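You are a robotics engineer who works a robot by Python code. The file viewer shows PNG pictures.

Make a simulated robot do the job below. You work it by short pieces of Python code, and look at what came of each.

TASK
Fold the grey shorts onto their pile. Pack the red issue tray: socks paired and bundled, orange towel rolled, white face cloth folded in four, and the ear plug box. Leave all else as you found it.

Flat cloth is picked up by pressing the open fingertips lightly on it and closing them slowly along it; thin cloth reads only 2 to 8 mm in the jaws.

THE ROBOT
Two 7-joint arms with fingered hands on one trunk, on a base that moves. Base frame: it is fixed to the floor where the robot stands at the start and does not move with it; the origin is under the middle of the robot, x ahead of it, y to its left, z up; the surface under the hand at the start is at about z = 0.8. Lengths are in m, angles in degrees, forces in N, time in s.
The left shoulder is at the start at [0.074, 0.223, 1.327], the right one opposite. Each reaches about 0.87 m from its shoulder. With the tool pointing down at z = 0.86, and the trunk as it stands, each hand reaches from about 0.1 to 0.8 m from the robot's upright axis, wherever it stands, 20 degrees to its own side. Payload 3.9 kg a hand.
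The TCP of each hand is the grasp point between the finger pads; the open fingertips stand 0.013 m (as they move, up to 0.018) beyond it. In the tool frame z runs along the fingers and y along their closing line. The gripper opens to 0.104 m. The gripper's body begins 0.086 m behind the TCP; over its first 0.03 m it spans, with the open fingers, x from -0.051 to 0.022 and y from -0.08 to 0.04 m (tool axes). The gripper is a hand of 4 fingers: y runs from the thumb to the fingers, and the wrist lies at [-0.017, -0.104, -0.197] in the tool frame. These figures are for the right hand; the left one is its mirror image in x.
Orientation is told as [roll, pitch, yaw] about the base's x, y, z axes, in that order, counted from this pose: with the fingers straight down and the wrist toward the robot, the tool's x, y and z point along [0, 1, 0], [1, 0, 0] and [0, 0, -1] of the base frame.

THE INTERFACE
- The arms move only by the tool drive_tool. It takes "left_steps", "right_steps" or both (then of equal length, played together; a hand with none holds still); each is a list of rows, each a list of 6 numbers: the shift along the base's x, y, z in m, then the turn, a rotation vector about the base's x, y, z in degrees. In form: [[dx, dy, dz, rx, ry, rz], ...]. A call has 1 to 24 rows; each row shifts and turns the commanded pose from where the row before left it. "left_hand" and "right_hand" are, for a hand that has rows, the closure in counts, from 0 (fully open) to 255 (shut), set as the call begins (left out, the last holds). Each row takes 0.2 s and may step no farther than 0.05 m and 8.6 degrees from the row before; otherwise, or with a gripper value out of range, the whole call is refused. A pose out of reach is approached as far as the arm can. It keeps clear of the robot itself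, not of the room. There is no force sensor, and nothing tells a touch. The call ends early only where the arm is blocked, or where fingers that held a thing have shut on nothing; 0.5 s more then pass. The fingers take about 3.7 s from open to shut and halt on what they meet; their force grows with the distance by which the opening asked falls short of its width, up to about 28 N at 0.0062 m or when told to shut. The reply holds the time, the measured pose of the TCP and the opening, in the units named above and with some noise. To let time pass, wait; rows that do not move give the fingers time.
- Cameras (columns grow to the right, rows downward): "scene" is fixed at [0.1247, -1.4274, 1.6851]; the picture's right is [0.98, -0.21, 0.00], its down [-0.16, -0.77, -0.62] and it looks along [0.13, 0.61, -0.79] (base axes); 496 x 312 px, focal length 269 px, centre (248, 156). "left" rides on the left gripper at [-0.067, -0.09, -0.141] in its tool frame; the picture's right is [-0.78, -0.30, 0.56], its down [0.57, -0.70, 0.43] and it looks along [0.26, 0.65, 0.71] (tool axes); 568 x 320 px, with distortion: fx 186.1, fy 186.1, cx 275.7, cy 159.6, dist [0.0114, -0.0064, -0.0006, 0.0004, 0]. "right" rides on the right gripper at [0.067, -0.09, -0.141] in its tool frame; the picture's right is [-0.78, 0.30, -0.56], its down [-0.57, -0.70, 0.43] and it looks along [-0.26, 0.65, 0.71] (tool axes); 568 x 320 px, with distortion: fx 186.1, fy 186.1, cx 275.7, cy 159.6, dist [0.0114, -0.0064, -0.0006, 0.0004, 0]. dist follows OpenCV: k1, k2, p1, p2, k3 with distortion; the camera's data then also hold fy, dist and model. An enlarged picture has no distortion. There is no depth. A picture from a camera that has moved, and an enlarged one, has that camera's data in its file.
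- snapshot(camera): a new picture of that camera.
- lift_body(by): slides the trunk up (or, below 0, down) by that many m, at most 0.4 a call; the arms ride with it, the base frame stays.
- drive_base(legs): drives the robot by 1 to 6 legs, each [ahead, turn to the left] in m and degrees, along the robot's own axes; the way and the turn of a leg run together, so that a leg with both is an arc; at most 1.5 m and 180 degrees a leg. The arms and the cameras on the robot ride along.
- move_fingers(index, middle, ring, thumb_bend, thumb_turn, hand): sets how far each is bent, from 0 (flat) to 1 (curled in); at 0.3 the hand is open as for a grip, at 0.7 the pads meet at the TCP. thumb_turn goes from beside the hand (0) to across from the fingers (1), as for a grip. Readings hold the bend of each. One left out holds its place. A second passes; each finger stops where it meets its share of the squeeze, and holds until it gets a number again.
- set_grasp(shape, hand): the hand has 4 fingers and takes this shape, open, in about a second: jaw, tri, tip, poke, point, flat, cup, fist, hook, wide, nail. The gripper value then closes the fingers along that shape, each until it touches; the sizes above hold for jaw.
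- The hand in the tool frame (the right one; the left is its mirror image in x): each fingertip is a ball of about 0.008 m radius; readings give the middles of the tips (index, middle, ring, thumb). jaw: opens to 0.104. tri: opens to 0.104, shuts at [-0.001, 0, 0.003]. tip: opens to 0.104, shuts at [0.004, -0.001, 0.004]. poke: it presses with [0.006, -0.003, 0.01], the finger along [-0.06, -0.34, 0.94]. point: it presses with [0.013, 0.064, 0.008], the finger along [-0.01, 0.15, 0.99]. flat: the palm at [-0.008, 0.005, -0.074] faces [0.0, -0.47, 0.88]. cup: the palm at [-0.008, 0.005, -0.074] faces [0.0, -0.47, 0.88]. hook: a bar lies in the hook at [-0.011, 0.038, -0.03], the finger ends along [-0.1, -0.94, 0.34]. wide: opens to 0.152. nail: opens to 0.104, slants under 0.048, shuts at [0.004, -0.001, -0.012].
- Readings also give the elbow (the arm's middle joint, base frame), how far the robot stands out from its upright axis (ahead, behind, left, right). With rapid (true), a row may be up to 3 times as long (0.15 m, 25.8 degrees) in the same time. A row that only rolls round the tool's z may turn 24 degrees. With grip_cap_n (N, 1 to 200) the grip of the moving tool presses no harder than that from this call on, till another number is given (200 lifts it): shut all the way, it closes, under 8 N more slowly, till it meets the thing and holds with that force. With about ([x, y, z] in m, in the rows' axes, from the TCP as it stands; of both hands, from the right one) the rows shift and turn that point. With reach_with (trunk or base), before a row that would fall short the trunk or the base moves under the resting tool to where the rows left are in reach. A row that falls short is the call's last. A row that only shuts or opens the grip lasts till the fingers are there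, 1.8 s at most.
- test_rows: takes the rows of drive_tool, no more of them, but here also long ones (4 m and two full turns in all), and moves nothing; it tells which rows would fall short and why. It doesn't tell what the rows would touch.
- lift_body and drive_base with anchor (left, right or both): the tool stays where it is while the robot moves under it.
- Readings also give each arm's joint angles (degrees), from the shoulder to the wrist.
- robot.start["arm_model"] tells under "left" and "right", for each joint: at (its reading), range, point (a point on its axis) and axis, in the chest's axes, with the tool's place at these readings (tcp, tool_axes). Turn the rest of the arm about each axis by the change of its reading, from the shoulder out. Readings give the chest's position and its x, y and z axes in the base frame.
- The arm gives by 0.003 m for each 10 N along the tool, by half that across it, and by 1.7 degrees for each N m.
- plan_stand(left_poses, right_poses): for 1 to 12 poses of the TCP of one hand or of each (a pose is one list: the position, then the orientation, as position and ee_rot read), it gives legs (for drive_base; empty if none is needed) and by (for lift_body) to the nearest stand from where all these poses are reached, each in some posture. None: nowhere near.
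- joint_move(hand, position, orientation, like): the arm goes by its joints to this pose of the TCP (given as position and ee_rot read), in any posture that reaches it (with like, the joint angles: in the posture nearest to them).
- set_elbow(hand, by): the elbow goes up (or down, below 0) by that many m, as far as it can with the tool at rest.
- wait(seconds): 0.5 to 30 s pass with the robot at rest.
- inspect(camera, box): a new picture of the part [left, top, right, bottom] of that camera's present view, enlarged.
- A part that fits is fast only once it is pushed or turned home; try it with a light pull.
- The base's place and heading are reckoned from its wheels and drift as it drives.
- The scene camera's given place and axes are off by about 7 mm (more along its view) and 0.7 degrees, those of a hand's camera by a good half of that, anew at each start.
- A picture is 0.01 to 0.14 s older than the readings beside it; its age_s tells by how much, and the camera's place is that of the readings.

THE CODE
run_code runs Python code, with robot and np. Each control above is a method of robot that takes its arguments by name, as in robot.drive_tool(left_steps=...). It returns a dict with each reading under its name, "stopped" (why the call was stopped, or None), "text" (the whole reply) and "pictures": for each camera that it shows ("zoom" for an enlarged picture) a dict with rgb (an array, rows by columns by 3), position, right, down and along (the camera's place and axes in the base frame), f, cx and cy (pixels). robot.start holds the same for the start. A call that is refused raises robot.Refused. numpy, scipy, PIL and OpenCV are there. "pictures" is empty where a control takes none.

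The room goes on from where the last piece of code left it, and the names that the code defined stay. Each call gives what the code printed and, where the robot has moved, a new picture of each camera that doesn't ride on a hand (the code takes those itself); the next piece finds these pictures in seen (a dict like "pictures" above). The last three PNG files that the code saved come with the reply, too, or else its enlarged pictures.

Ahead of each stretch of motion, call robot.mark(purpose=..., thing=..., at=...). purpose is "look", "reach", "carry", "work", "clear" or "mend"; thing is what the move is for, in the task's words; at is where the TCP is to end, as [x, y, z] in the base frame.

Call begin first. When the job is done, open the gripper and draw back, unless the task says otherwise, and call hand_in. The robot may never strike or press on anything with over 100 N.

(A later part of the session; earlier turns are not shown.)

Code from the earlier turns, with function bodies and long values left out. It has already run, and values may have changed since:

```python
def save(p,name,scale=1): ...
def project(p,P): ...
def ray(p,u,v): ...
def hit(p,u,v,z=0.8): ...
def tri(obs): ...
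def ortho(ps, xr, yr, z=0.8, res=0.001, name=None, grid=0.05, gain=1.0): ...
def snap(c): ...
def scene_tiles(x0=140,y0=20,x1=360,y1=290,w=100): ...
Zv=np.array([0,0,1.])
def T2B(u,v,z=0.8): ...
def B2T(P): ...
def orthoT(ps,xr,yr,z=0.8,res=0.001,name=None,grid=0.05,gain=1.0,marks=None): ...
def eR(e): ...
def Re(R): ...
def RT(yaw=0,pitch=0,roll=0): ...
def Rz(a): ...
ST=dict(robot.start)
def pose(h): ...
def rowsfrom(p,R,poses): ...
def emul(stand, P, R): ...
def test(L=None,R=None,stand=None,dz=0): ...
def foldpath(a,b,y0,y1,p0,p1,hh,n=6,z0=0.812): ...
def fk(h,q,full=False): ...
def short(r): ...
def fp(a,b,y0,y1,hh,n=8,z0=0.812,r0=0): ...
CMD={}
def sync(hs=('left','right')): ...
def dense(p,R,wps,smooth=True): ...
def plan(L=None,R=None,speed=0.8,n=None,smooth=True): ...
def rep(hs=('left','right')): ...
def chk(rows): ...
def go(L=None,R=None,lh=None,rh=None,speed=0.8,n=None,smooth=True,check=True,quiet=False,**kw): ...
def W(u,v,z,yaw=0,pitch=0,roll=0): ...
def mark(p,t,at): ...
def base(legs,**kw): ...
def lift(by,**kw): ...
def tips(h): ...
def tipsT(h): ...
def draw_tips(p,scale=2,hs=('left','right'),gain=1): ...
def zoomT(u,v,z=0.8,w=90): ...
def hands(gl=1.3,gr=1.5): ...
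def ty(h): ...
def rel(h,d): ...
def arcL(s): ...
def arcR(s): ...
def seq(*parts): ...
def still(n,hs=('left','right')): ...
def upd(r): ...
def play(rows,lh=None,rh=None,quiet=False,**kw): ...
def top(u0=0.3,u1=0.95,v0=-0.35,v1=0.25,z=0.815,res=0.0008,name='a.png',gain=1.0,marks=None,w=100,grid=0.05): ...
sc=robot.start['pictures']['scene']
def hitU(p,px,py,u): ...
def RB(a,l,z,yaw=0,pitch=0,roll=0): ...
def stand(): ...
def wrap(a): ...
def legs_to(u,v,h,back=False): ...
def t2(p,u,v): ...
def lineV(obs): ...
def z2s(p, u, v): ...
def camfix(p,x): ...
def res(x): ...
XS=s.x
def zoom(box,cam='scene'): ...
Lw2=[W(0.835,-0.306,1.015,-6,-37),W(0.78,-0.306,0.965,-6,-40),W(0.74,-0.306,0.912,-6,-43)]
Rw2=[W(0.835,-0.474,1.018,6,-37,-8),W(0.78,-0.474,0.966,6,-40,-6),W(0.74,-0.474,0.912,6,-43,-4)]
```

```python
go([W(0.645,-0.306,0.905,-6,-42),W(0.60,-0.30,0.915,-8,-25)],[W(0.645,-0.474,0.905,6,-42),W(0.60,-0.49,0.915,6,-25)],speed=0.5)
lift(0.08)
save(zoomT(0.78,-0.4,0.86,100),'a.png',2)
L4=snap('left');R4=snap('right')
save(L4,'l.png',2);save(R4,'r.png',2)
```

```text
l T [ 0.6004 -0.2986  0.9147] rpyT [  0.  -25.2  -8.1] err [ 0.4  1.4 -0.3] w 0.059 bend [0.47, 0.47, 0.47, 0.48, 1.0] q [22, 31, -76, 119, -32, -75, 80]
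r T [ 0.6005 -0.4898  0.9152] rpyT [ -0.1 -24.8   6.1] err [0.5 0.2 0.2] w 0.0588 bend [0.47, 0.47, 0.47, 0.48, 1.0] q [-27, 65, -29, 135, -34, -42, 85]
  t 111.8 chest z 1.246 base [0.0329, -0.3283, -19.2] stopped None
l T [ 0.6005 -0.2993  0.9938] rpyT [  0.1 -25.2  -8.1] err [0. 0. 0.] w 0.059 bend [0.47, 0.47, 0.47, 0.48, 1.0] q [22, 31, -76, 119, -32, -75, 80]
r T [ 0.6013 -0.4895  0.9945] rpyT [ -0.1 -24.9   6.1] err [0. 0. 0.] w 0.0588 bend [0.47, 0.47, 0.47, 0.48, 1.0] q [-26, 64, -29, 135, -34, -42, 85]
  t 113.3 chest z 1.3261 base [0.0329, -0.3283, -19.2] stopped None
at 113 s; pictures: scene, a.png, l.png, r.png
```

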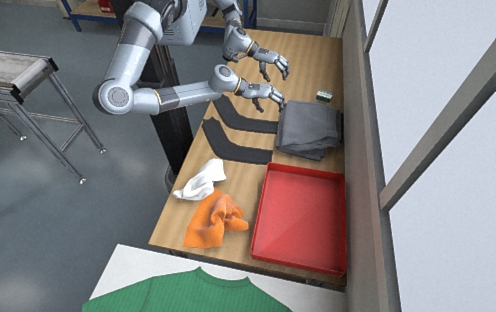

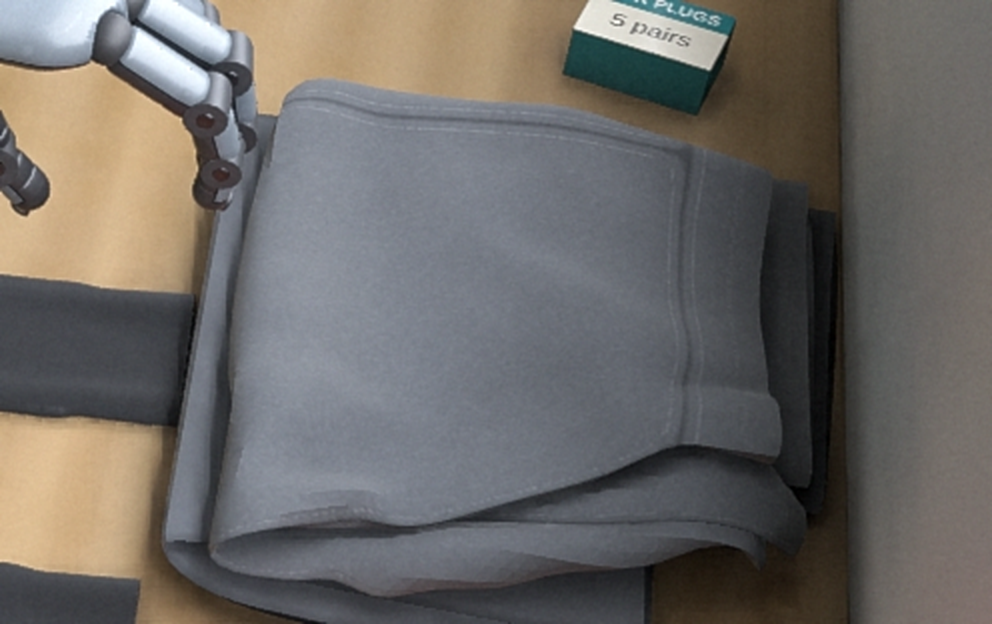

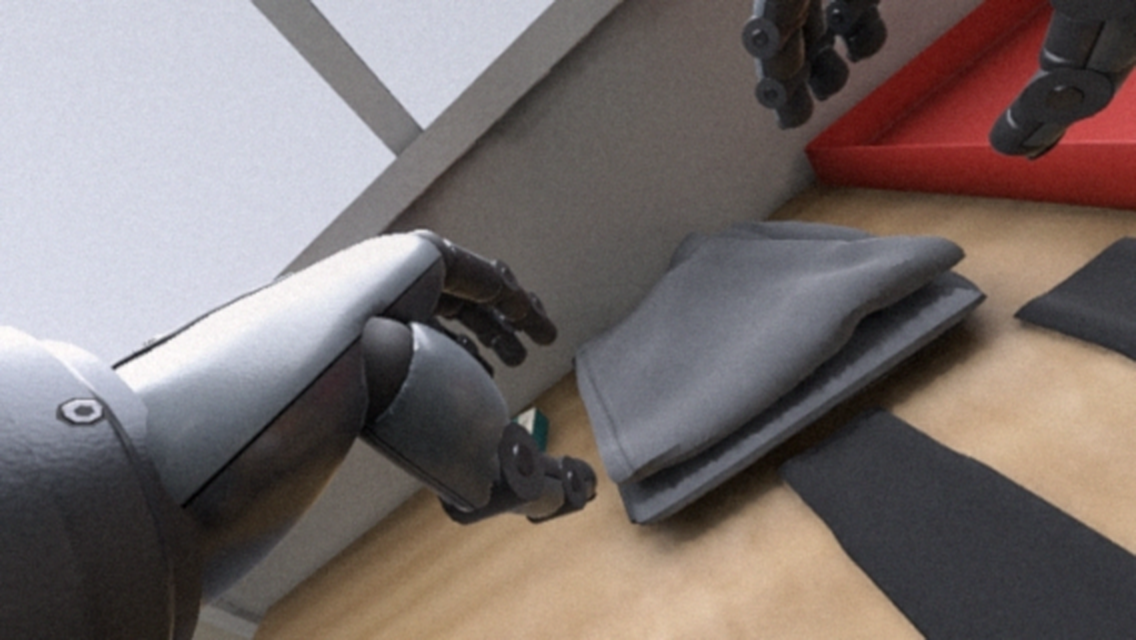

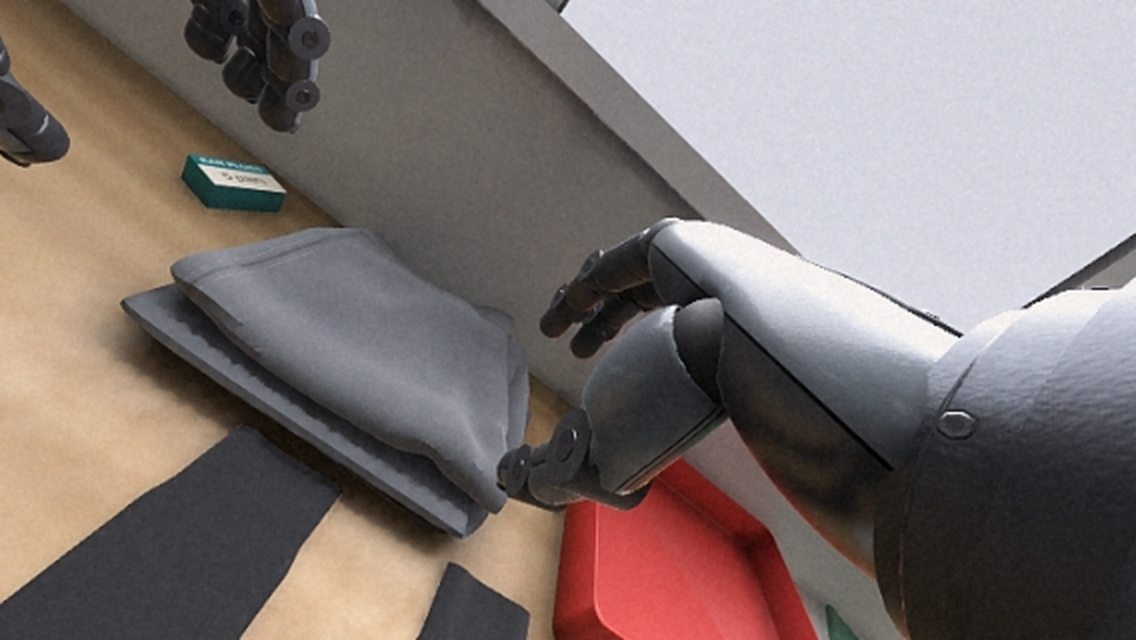

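```python
top(0.6,0.97,-0.68,-0.15,z=0.845,res=0.0006,name='a.png',gain=1.2)
for nm,a,b in[('foldL',(171,270),(620,482)),('waistL',(365,229),(575,355)),('foldR',(500,512),(965,255))]:
    X,e=tri([t2(R4,*a),t2(L4,*b)]);print(nm,B2T(X).round(4),np.round(e,4))
S1=top(0.25,0.68,-1.05,-0.18,z=0.806,res=0.0007,name='l.png',gain=1.0,w=80)
save(zoom([165,155,255,212]),'r.png',2)
```

```text
foldL [ 0.6624 -0.2669  0.8572] [0.0006 0.0006]
waistL [ 0.8897 -0.2708  0.8447] [0.0011 0.0011]
foldR [ 0.66   -0.5515  0.8428] [0.0004 0.0004]
at 113 s; pictures: a.png, l.png, r.png
```

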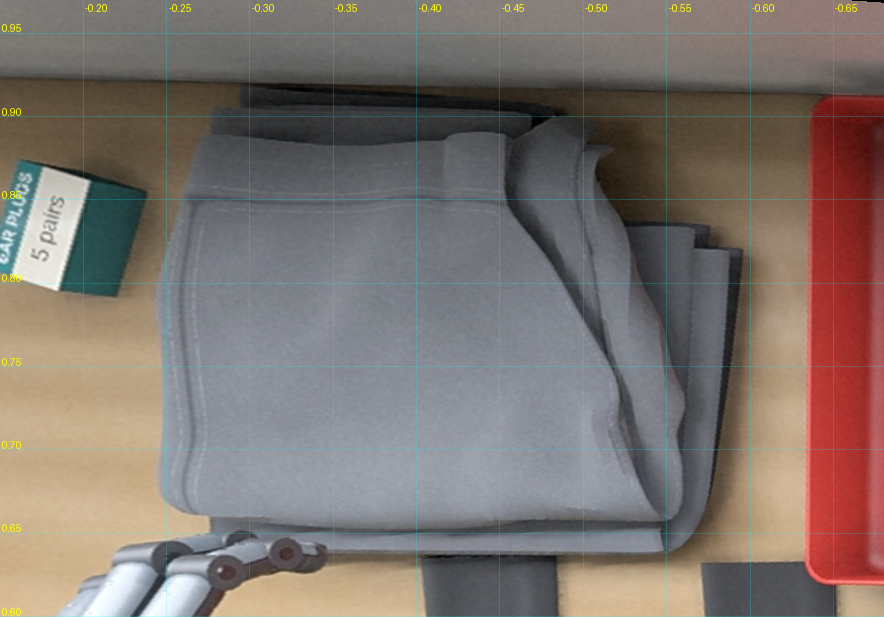

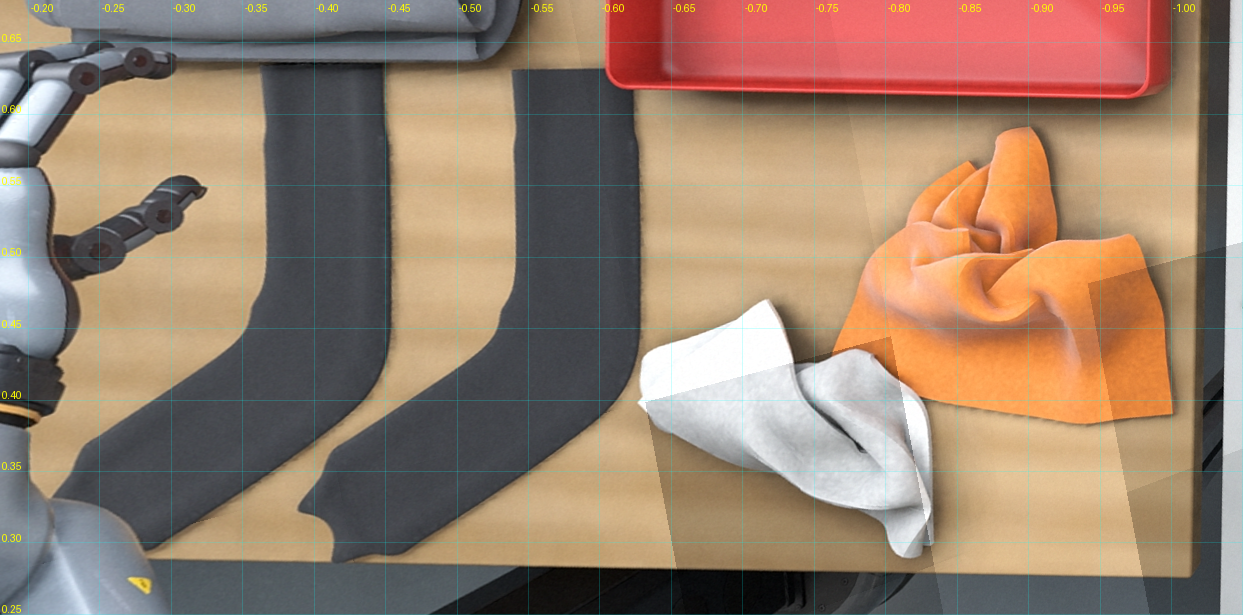

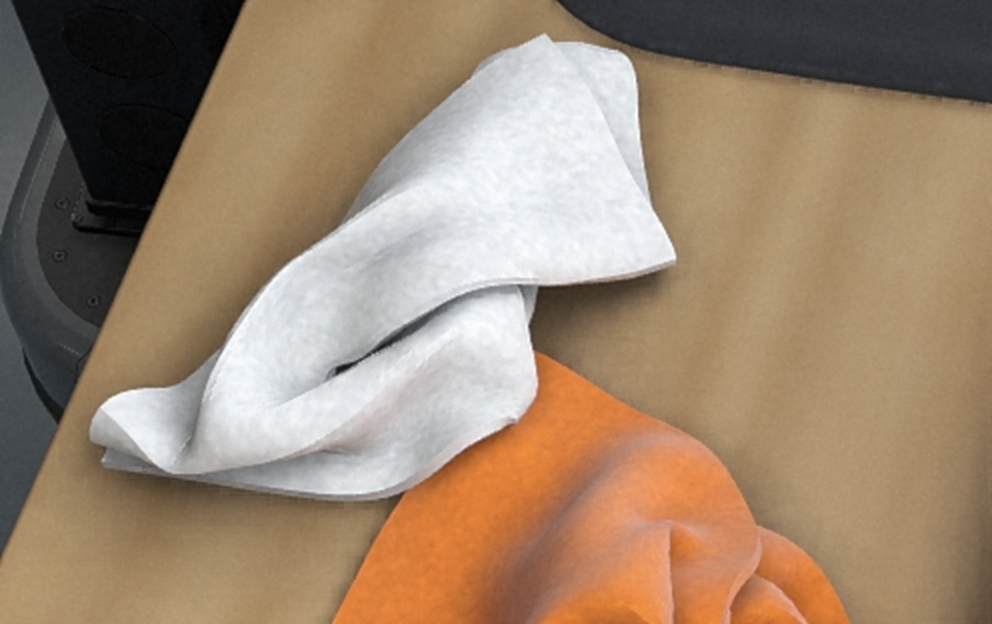

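```python
DV=0.176
Lg=(0.345,-0.462);Rg=(0.585,-0.572)
Lw=[W(0.48,-0.37,0.94,-30,-12),W(*Lg,0.86,-53)];Rw=[W(0.60,-0.54,0.94,8,-12),W(*Rg,0.875,5)]
Lx=[W(*Lg,0.815,-53),W(Lg[0],Lg[1]+0.07,0.92,-53),W(Lg[0],Lg[1]+DV,0.82,-53)]
Rx=[W(*Rg,0.815,5),W(Rg[0],Rg[1]+0.07,0.92,5),W(Rg[0],Rg[1]+DV,0.82,5)]
print(chk(plan(Lw+Lx,Rw+Rx)))
```

```text
at 113 s; pictures: scene
```

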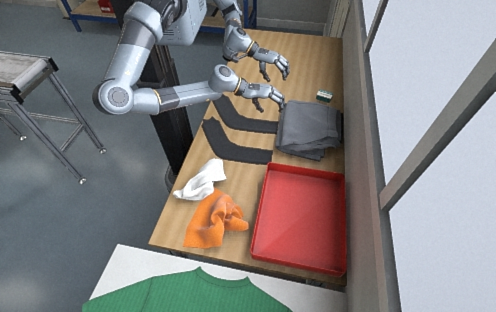

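```python
Rg=(0.58,-0.572)
mark('reach','socks',W(*Lg,0.815))
Rw=[W(0.595,-0.54,0.94,8,-12),W(*Rg,0.86,5)]
go(Lw,Rw,lh=125,rh=125)
L5=snap('left');R5=snap('right')
mk=list(tipsT('left'))+list(tipsT('right'))
orthoT(L5,(0.25,0.7),(-0.75,-0.2),z=0.805,res=0.0007,name='l.png',marks=mk,gain=1.3)
orthoT(R5,(0.25,0.7),(-0.75,-0.2),z=0.805,res=0.0007,name='r.png',marks=mk,gain=1.3)
orthoT(S1,(0.25,0.7),(-0.75,-0.2),z=0.805,res=0.0007,name='a.png',marks=mk)
```

```text
l T [ 0.3455 -0.4619  0.8601] rpyT [  0.1   0.  -52.8] err [0.5 0.1 0.1] w 0.0525 bend [0.5, 0.5, 0.49, 0.5, 1.0] q [23, 12, -102, 107, -12, -68, 58]
r T [ 0.5793 -0.5731  0.8619] rpyT [-0.2  0.1  4.7] err [-0.7 -1.1  1.9] w 0.0527 bend [0.5, 0.5, 0.49, 0.5, 1.0] q [-16, 74, -39, 120, -2, -37, 75]
  t 116.3 chest z 1.3259 base [0.0329, -0.3283, -19.2] stopped None
at 116 s; pictures: scene, l.png, r.png, a.png
```

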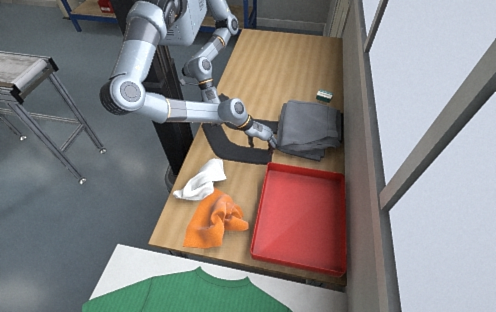

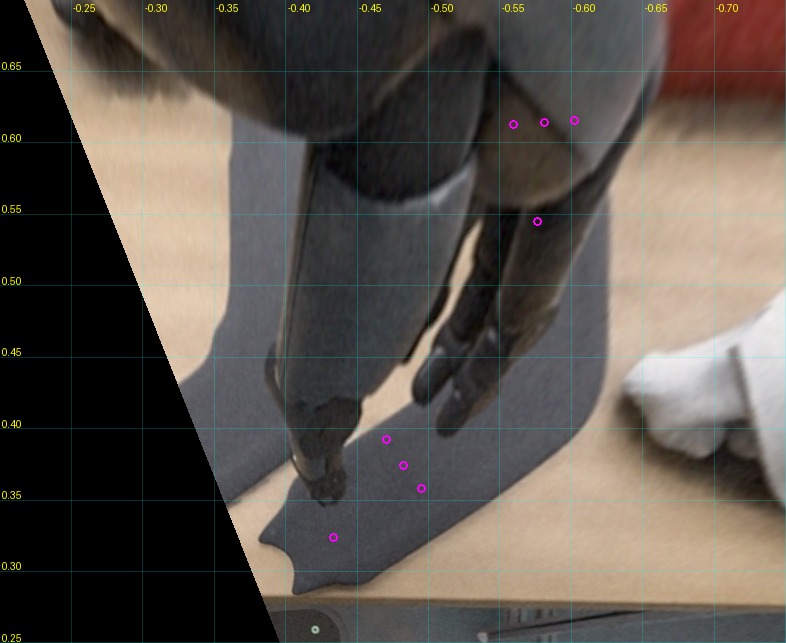

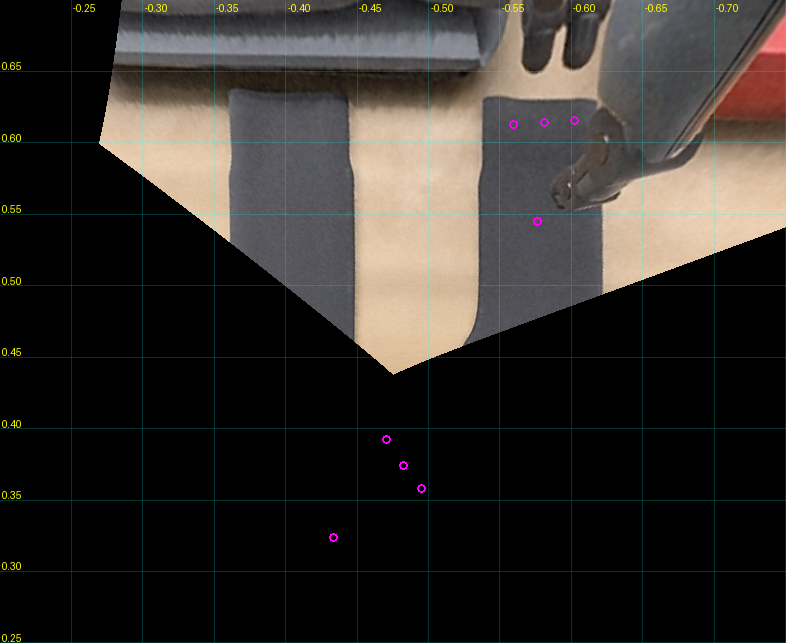

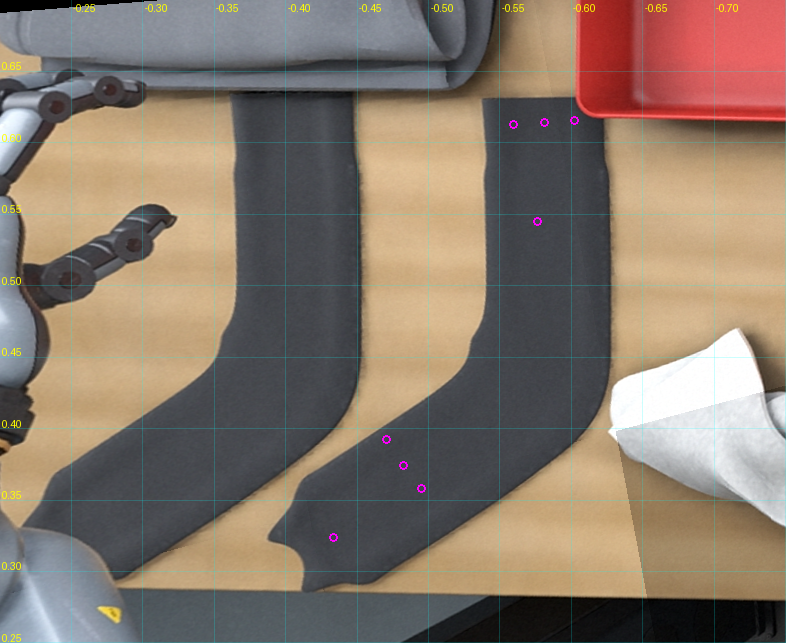

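```python
Lg=(0.338,-0.457)
go([W(*Lg,0.828,-53)],[W(*Rg,0.826,3)],speed=0.5,quiet=True)
go([W(*Lg,0.8145,-53)],[W(*Rg,0.812,3)],n=3,check=False)
go([rel('left',ty('left')*0.022)],[rel('right',-ty('right')*0.022)],lh=255,rh=255,n=9,check=False)
hands()
pl,pr=B2T(CMD['left'][0]),B2T(CMD['right'][0])
mark('carry','socks',W(pl[0]+0.004,pl[1]+DV,0.82))
go([W(pl[0],pl[1]+0.01,0.86,-53),W(pl[0]+0.002,pl[1]+0.09,0.90,-53)],[W(pr[0],pr[1]+0.01,0.86,3),W(pr[0]+0.002,pr[1]+0.09,0.90,3)],speed=0.5)
save(zoomT(0.45,-0.45,0.84,100),'a.png',2)
save(snap('left'),'l.png',2)
```

```text
l T [ 0.3386 -0.4575  0.8158] rpyT [  0.1  -0.1 -52.8] err [ 0.6 -0.5  1.3] w 0.0525 bend [0.5, 0.5, 0.49, 0.5, 1.0] q [20, 12, -103, 100, -16, -61, 61]
r T [ 0.5791 -0.5728  0.814 ] rpyT [-0.1  0.1  2.8] err [-0.9 -0.8  2. ] w 0.0527 bend [0.5, 0.5, 0.49, 0.5, 1.0] q [-14, 65, -42, 111, -7, -35, 76]
  t 118.9 chest z 1.3263 base [0.0329, -0.3283, -19.2] stopped None
l T [ 0.3512 -0.4748  0.8167] rpyT [ -0.   -0.1 -52.9] err [-0.1 -0.3  2.2] w 0.0 bend [0.67, 0.7, 0.72, 0.7, 1.0] q [22, 9, -102, 97, -14, -60, 61]
r T [ 0.5573 -0.5737  0.8144] rpyT [-0.1  0.   2.8] err [-0.8 -0.5  2.4] w 0.0004 bend [0.69, 0.69, 0.72, 0.69, 1.0] q [-19, 66, -40, 113, -11, -34, 77]
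  t 121.2 chest z 1.326 base [0.0329, -0.3283, -19.2] stopped None
l T [ 0.3538 -0.3845  0.8997] rpyT [  0.1   0.  -52.8] err [ 0.5  0.  -0.3] w 0.0 bend [0.69, 0.71, 0.72, 0.7, 1.0] q [24, 28, -101, 125, -12, -70, 56]
r T [ 0.5589 -0.4841  0.9013] rpyT [0.  0.  2.7] err [-1.2 -1.   1.3] w 0.0 bend [0.69, 0.7, 0.72, 0.7, 1.0] q [-12, 66, -45, 132, -5, -57, 75]
  t 124.0 chest z 1.3264 base [0.0329, -0.3283, -19.2] stopped None
at 124 s; pictures: scene, h.png, a.png, l.png
```

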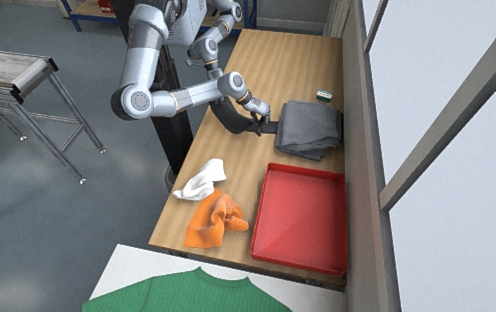

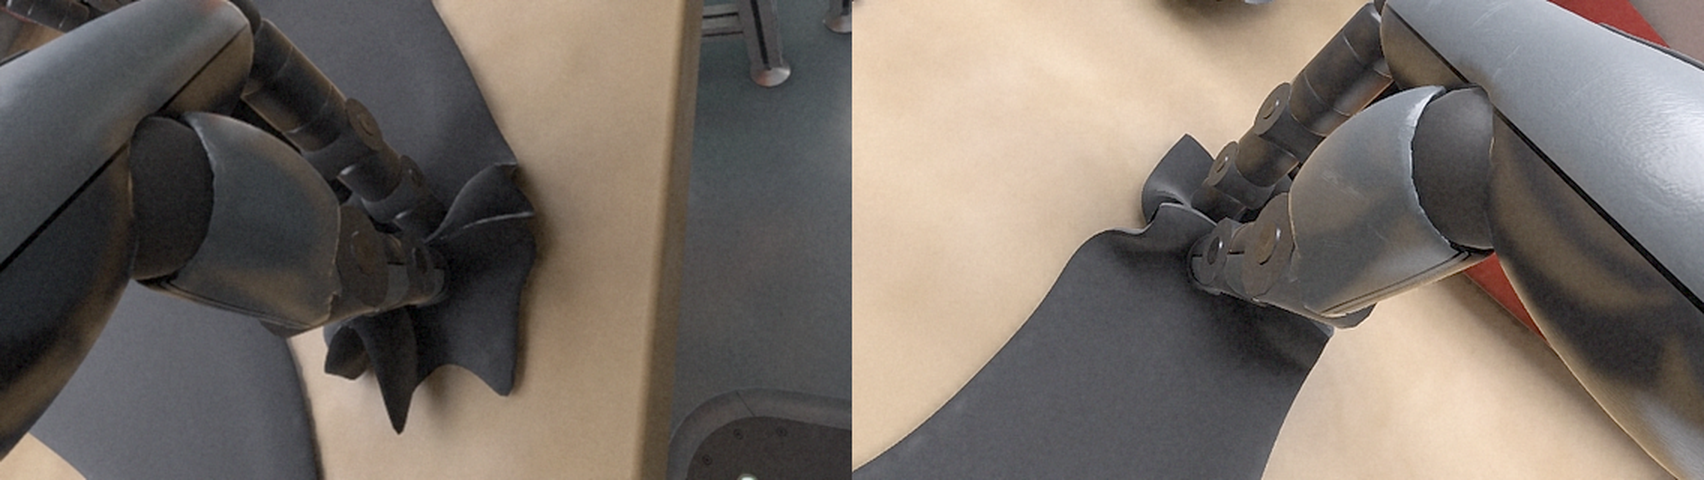

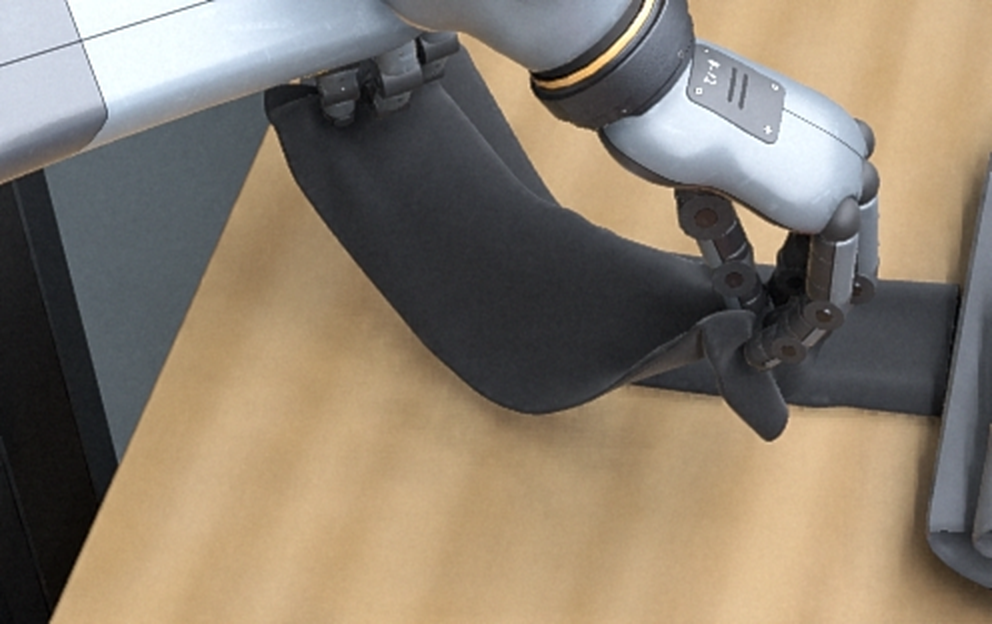

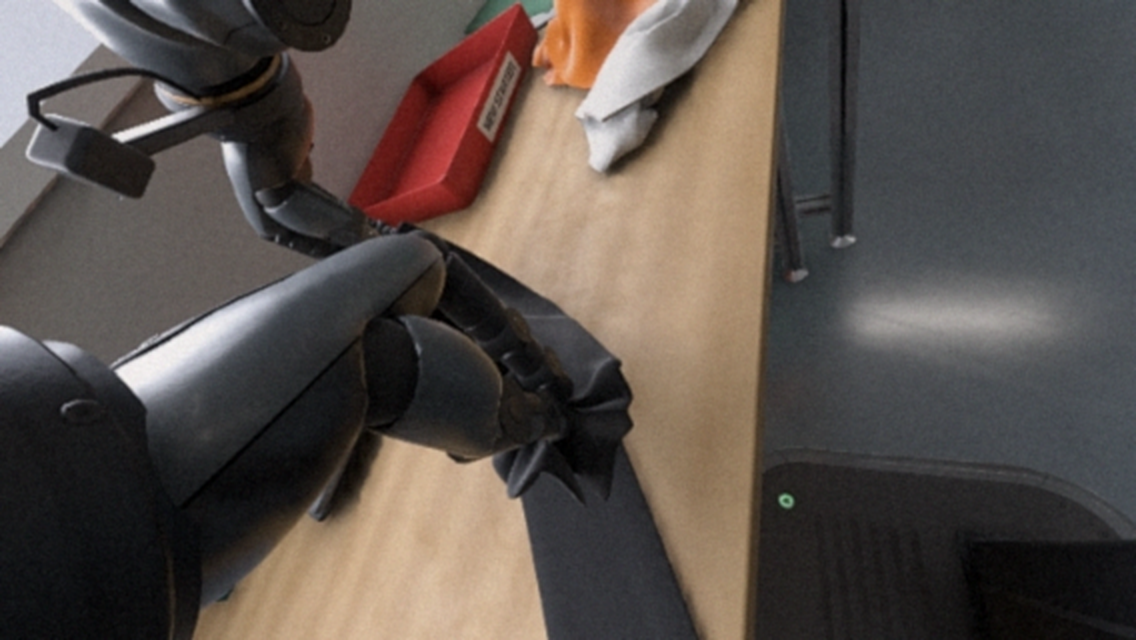

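```python
eL=(pl[0]+0.004,pl[1]+DV);eR_=(pr[0]+0.005,pr[1]+DV)
go([W(eL[0],eL[1]-0.03,0.865,-53),W(*eL,0.824,-53)],[W(eR_[0],eR_[1]-0.03,0.865,3),W(*eR_,0.821,3)],speed=0.4,quiet=True)
mark('clear','socks',W(0.6,-0.4,0.9))
go([rel('left',-ty('left')*0.016+Zv*0.003)],[rel('right',ty('right')*0.02)],lh=0,rh=125,n=9,check=False,quiet=True)
go([rel('left',Zv*0.004)],[W(0.585,-0.41,0.88,3),W(0.52,-0.62,0.93,0)],speed=0.6)
L6=snap('left')
mk=list(tipsT('left'))
save(L6,'l.png',2)
top(0.25,0.7,-0.65,-0.15,z=0.808,res=0.0007,marks=mk,gain=1.3)
```

```text
l T [ 0.3463 -0.2865  0.831 ] rpyT [  0.1   0.  -52.9] err [ 0.7 -0.7  0. ] w 0.0968 bend [0.3, 0.3, 0.3, 0.35, 0.98] q [19, 48, -102, 123, -24, -50, 61]
r T [ 0.5191 -0.6213  0.9314] rpyT [-0.1  0.   0.1] err [-0.9 -1.3  1.4] w 0.0527 bend [0.5, 0.5, 0.5, 0.5, 1.0] q [-54, 85, -5, 133, -5, -32, 85]
  t 131.3 chest z 1.3261 base [0.0329, -0.3283, -19.2] stopped None
at 132 s; pictures: scene, l.png, a.png
```

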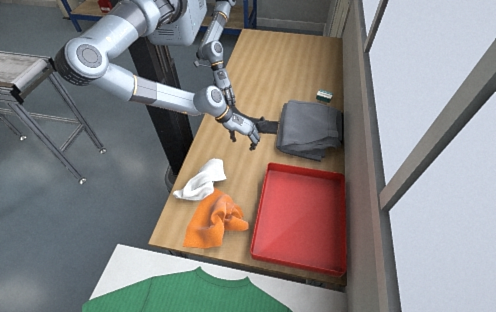

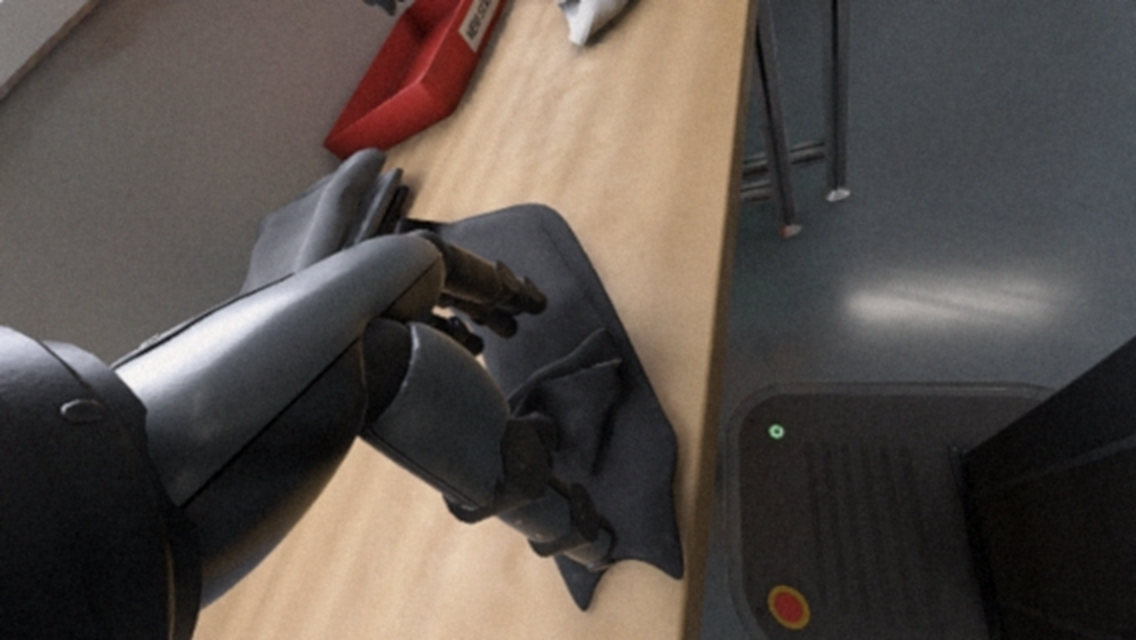

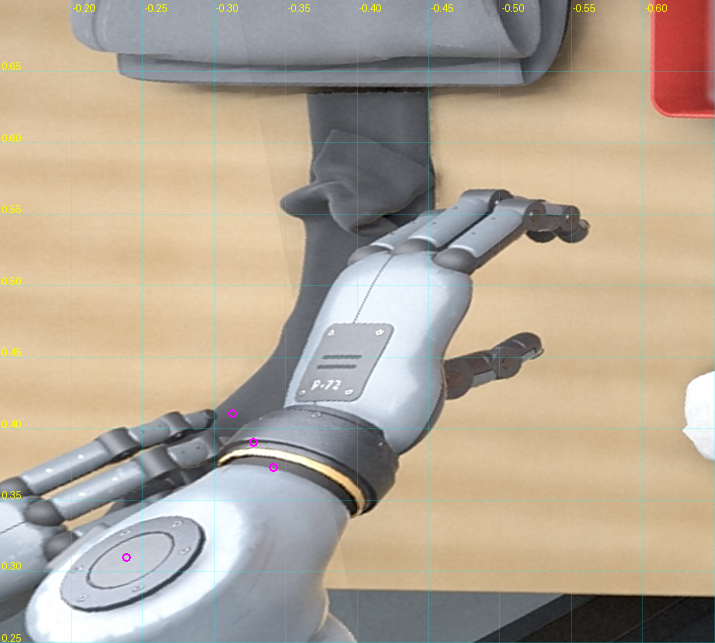

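```python
mark('reach','socks',W(0.345,-0.286,0.815))
go([W(0.345,-0.286,0.8135,-53,-1.5)],None,n=4,check=False)
go([rel('left',ty('left')*np.array([1,1,0])*0.02+Zv*0.0015)],None,lh=255,n=18,check=False)
a=zoom([190,120,370,280],'left');save(dict(rgb=(255*(a['rgb']/255.)**(1/1.8)).astype(np.uint8)),'l.png',2)
```

```text
l T [ 0.3455 -0.2872  0.8151] rpyT [  0.1  -1.6 -52.9] err [ 0.5 -1.2  1.6] w 0.0968 bend [0.3, 0.3, 0.3, 0.35, 0.98] q [17, 47, -102, 119, -29, -46, 64]
  t 133.7 chest z 1.3268 base [0.0329, -0.3283, -19.2] stopped None
l T [ 0.3581 -0.3036  0.8181] rpyT [  0.   -1.5 -52.9] err [ 1.1 -1.6  3.1] w 0.0 bend [0.66, 0.67, 0.71, 0.7, 1.0] q [19, 44, -101, 118, -25, -48, 62]
  t 138.1 chest z 1.3265 base [0.0329, -0.3283, -19.2] stopped None
at 138 s; pictures: scene, l.png
```

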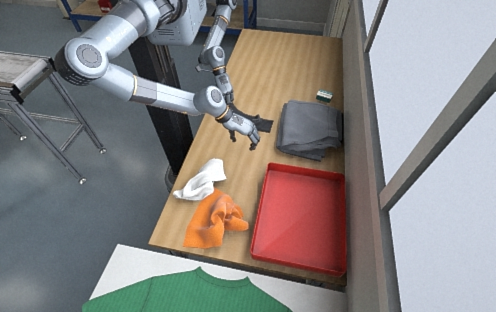

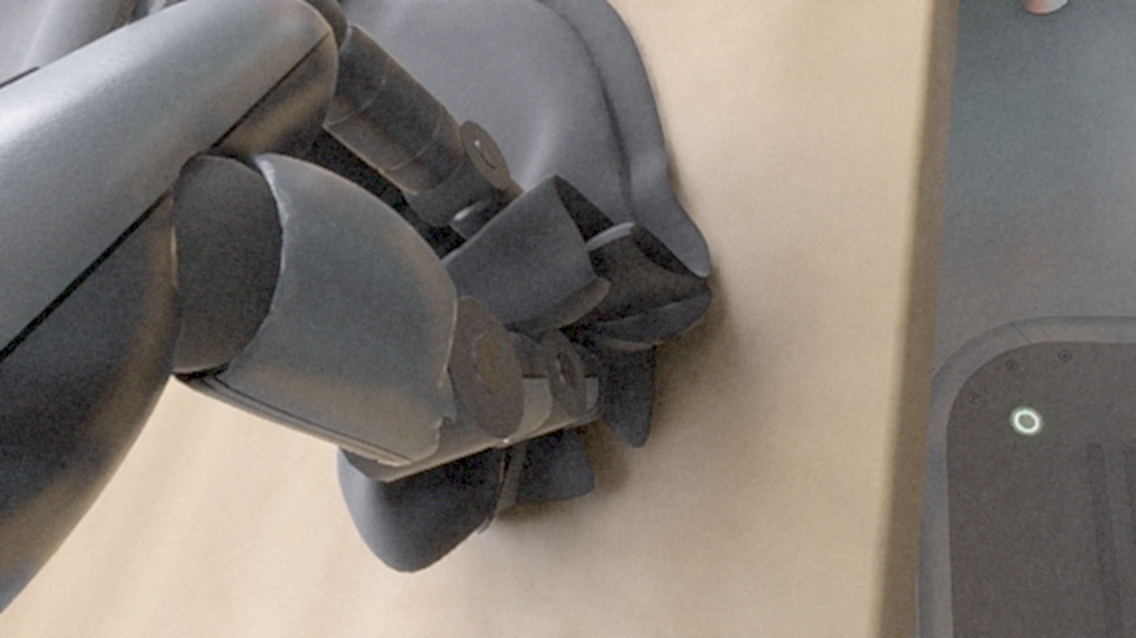

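```python
mark('carry','socks',W(0.79,0.06,0.84))
Lw=[W(0.40,-0.30,0.93,-45,-3),W(0.50,-0.22,1.08,-30,-10,-10),W(0.53,-0.05,1.15,-10,-12,-22),W(0.53,0.02,1.15,0,-12,-25)]
Lx=[W(0.58,0.02,1.08,3,-15,-22),W(0.70,0.04,0.96,12,-20,-12),W(0.80,0.07,0.85,22,-35,0)]
print(chk(plan(Lw+Lx)))
go(Lw,speed=0.6)
save(zoomT(0.55,0,0.95,140),'a.png',2)
save(snap('left'),'l.png',2);save(snap('right'),'r.png',2)
```

```text
left: row 3, 4, 5, 6, 7, 8, 9 (row 3: joint 3, 4 at its end (1 is at the shoulder); short by 0.045 m and 4.0 degrees; another posture of the arm reaches the last pose; with reach_with the robot looks for a place from which the rows are in reach)
WOULD FALL SHORT left: row 7, 8, 9, 10, 11, 12, 13, 14, 15, 16, 17, 18, 19, 20 (row 7: joint 3, 4 at its end (1 is at the shoulder); short by 0.01 m and 1.0 degrees; another posture of the arm reaches the last pose; with reach_with the robot looks for a place from which the rows are in reach)
Traceback (most recent call last):
  File "code45", line 6, in <module>
    go(Lw,speed=0.6)
    ~~^^^^^^^^^^^^^^
  File "code10", line 69, in go
    if c: print('WOULD FALL SHORT',c); raise RuntimeError('short')
                                       ^^^^^^^^^^^^^^^^^^^^^^^^^^^
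RuntimeError: short
at 139 s; pictures: scene
```

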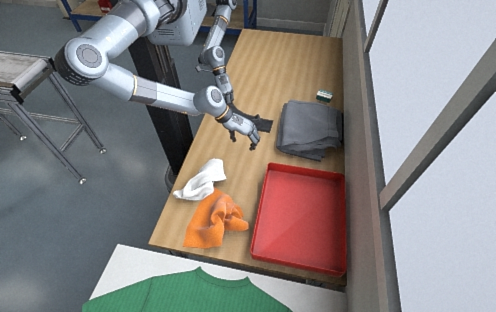

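```python
cands=[[W(0.44,-0.33,0.90,-45,0),W(0.56,-0.30,1.05,-35,-5,-10),W(0.60,-0.15,1.15,-15,-10,-20),W(0.57,0.03,1.15,0,-10,-25)],
       [W(0.44,-0.33,0.90,-45,0),W(0.58,-0.32,1.05,-35,0,-10),W(0.63,-0.15,1.15,-20,-10,-20),W(0.58,0.08,1.15,0,-15,-25)]]
Lx=[W(0.62,0.05,1.08,3,-15,-22),W(0.72,0.06,0.96,12,-25,-12),W(0.82,0.08,0.85,22,-40,0)]
for c in cands: print(chk(plan(c+Lx)) or 'ok')
```

```text
left: row 7, 8, 9, 10, 14 (row 7: the arm would meet the robot's body; short by 0.026 m and 3.0 degrees; another posture of the arm reaches the last pose; with reach_with the robot looks for a place from which the rows are in reach)
left: row 16 (row 16: the arm would meet the robot's body; short by 0.036 m and 6.0 degrees; another posture of the arm reaches the last pose; with reach_with the robot looks for a place from which the rows are in reach)
at 139 s; pictures: scene
```

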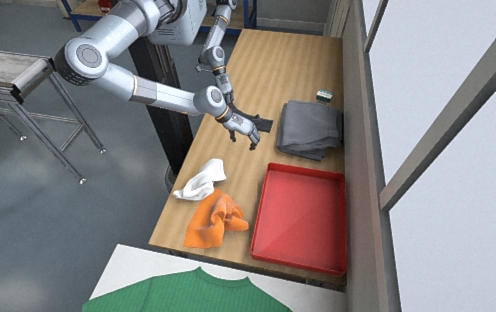

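```python
for pit in(-10,-35):
  for rol in(-25,-10):
    for (uu,vv) in((0.58,0.08),(0.58,0.0)):
        c=[W(0.44,-0.33,0.90,-45,0),W(0.59,-0.32,1.05,-35,pit/2,rol/2),W(0.66,-0.15,1.15,-20,pit,rol),W(uu,vv,1.15,-5,pit,rol),
           W(uu+0.04,vv,1.08,0,pit,rol),W(uu+0.14,vv,0.96,5,-30,rol/2),W(uu+0.24,vv+0.01,0.85,12,-40,0)]
        print(pit,rol,uu,vv,chk(plan(c))[:130] or 'ok')
```

```text
-10 -25 0.58 0.08 ok
-10 -25 0.58 0.0 left: row 15 (row 15: the arm would meet the robot's body; short by 0.03 m and 4.0 degrees; another posture of the arm reaches the
-10 -10 0.58 0.08 ok
-10 -10 0.58 0.0 left: row 9, 15 (row 9: the arm would meet the robot's body; short by 0.02 m and 2.0 degrees; another posture of the arm reaches t
-35 -25 0.58 0.08 ok
-35 -25 0.58 0.0 ok
-35 -10 0.58 0.08 ok
-35 -10 0.58 0.0 ok
at 139 s; pictures: scene
```

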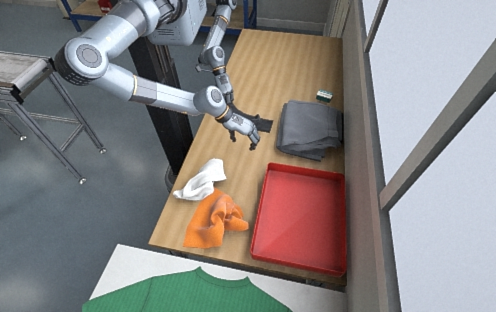

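```python
c=[W(0.43,-0.33,0.90,-45,-3),W(0.565,-0.32,1.05,-35,-17,-10),W(0.625,-0.15,1.16,-20,-33,-22),W(0.59,0.06,1.16,-5,-35,-22)]
go(c,speed=0.6)
save(zoomT(0.55,0.05,0.95,140),'a.png',2)
save(snap('left'),'l.png',2);save(snap('right'),'r.png',2)
```

```text
l T [0.5912 0.0591 1.1606] rpyT [-22.  -35.   -5.2] err [ 1.2 -0.9  0.6] w 0.0 bend [0.68, 0.68, 0.71, 0.7, 1.0] q [-55, 76, 25, 131, 5, 8, 81]
  t 146.5 chest z 1.325 base [0.0329, -0.3283, -19.2] stopped None
at 148 s; pictures: scene, a.png, l.png, r.png
```

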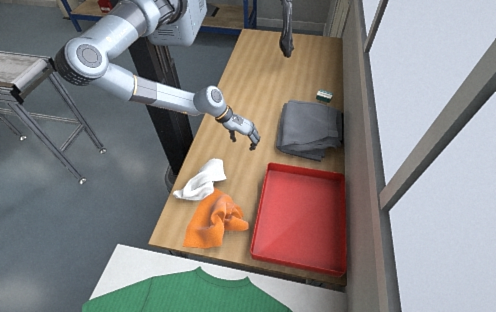

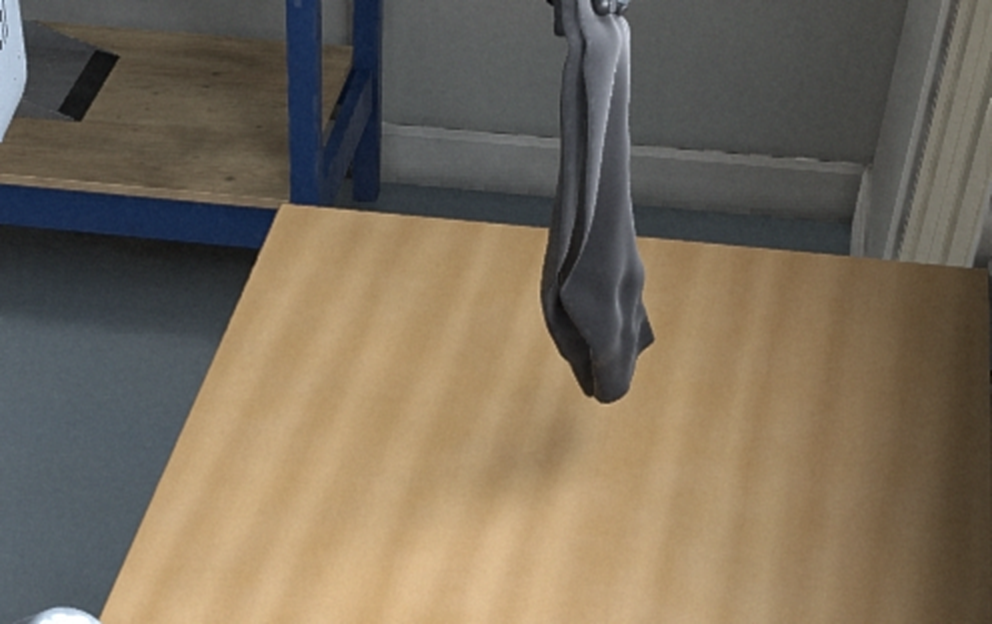

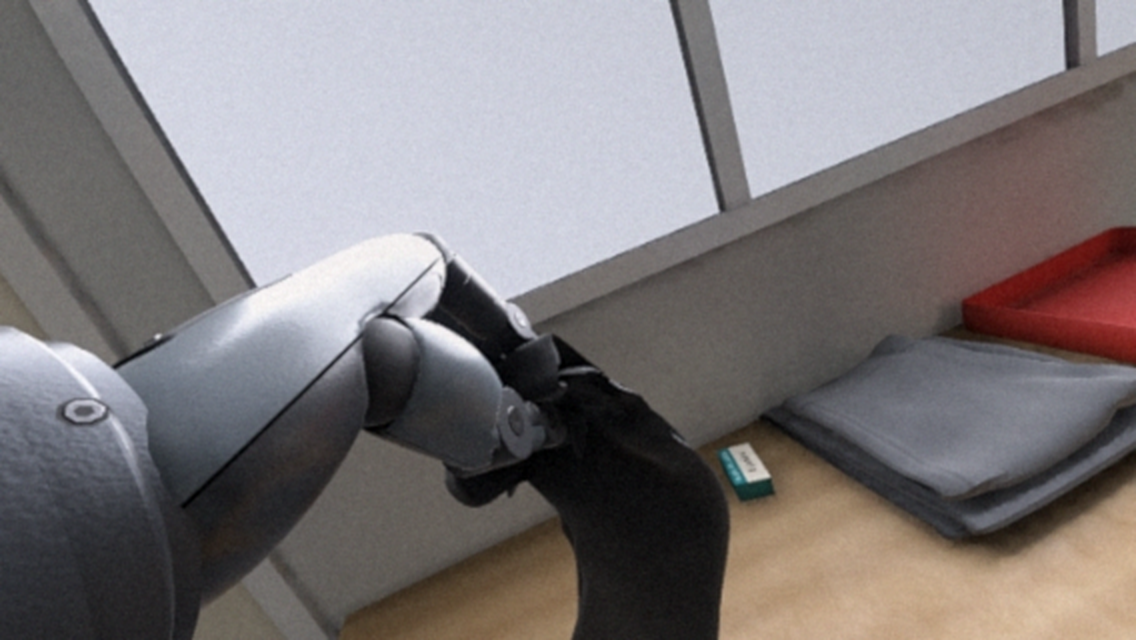

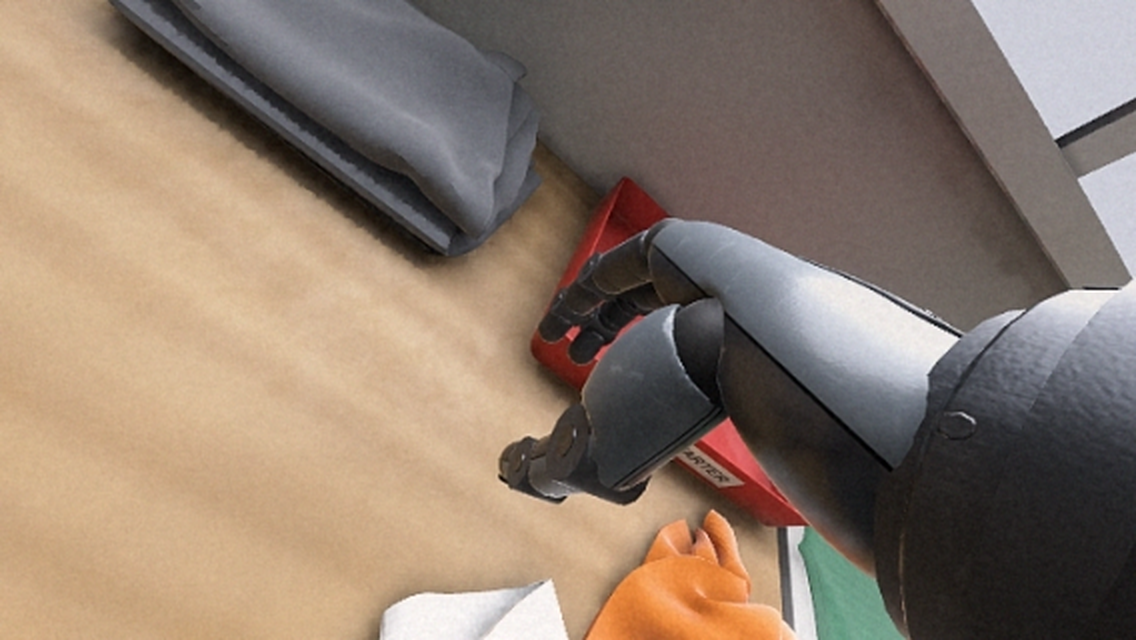

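```python
print(hitU(camfix(sc,XS),*z2s(zoomT(0.55,0.05,0.95,140),605,400),0.60))
c=[W(0.555,0.06,1.125,-3,-33,-22),W(0.61,0.06,1.065,0,-33,-20),W(0.71,0.065,0.96,6,-35,-12),W(0.785,0.075,0.88,12,-40,-5),W(0.825,0.085,0.84,16,-42,0)]
go(c,speed=0.45)
save(zoomT(0.68,0.05,0.83,100),'a.png',2)
save(snap('left'),'l.png',2)
top(0.4,0.93,-0.2,0.3,z=0.808,res=0.0007,name='r.png',gain=1.3)
```

```text
[ 0.6         1.75136337 -0.14338674]
l T [0.8257 0.084  0.8407] rpyT [  0.1 -41.6  16.1] err [ 0.7 -1.   0.7] w 0.0 bend [0.68, 0.67, 0.72, 0.7, 1.0] q [23, -12, 36, 52, -34, 13, 10]
  t 154.7 chest z 1.3251 base [0.0329, -0.3283, -19.2] stopped None
at 155 s; pictures: scene, a.png, l.png, r.png
```

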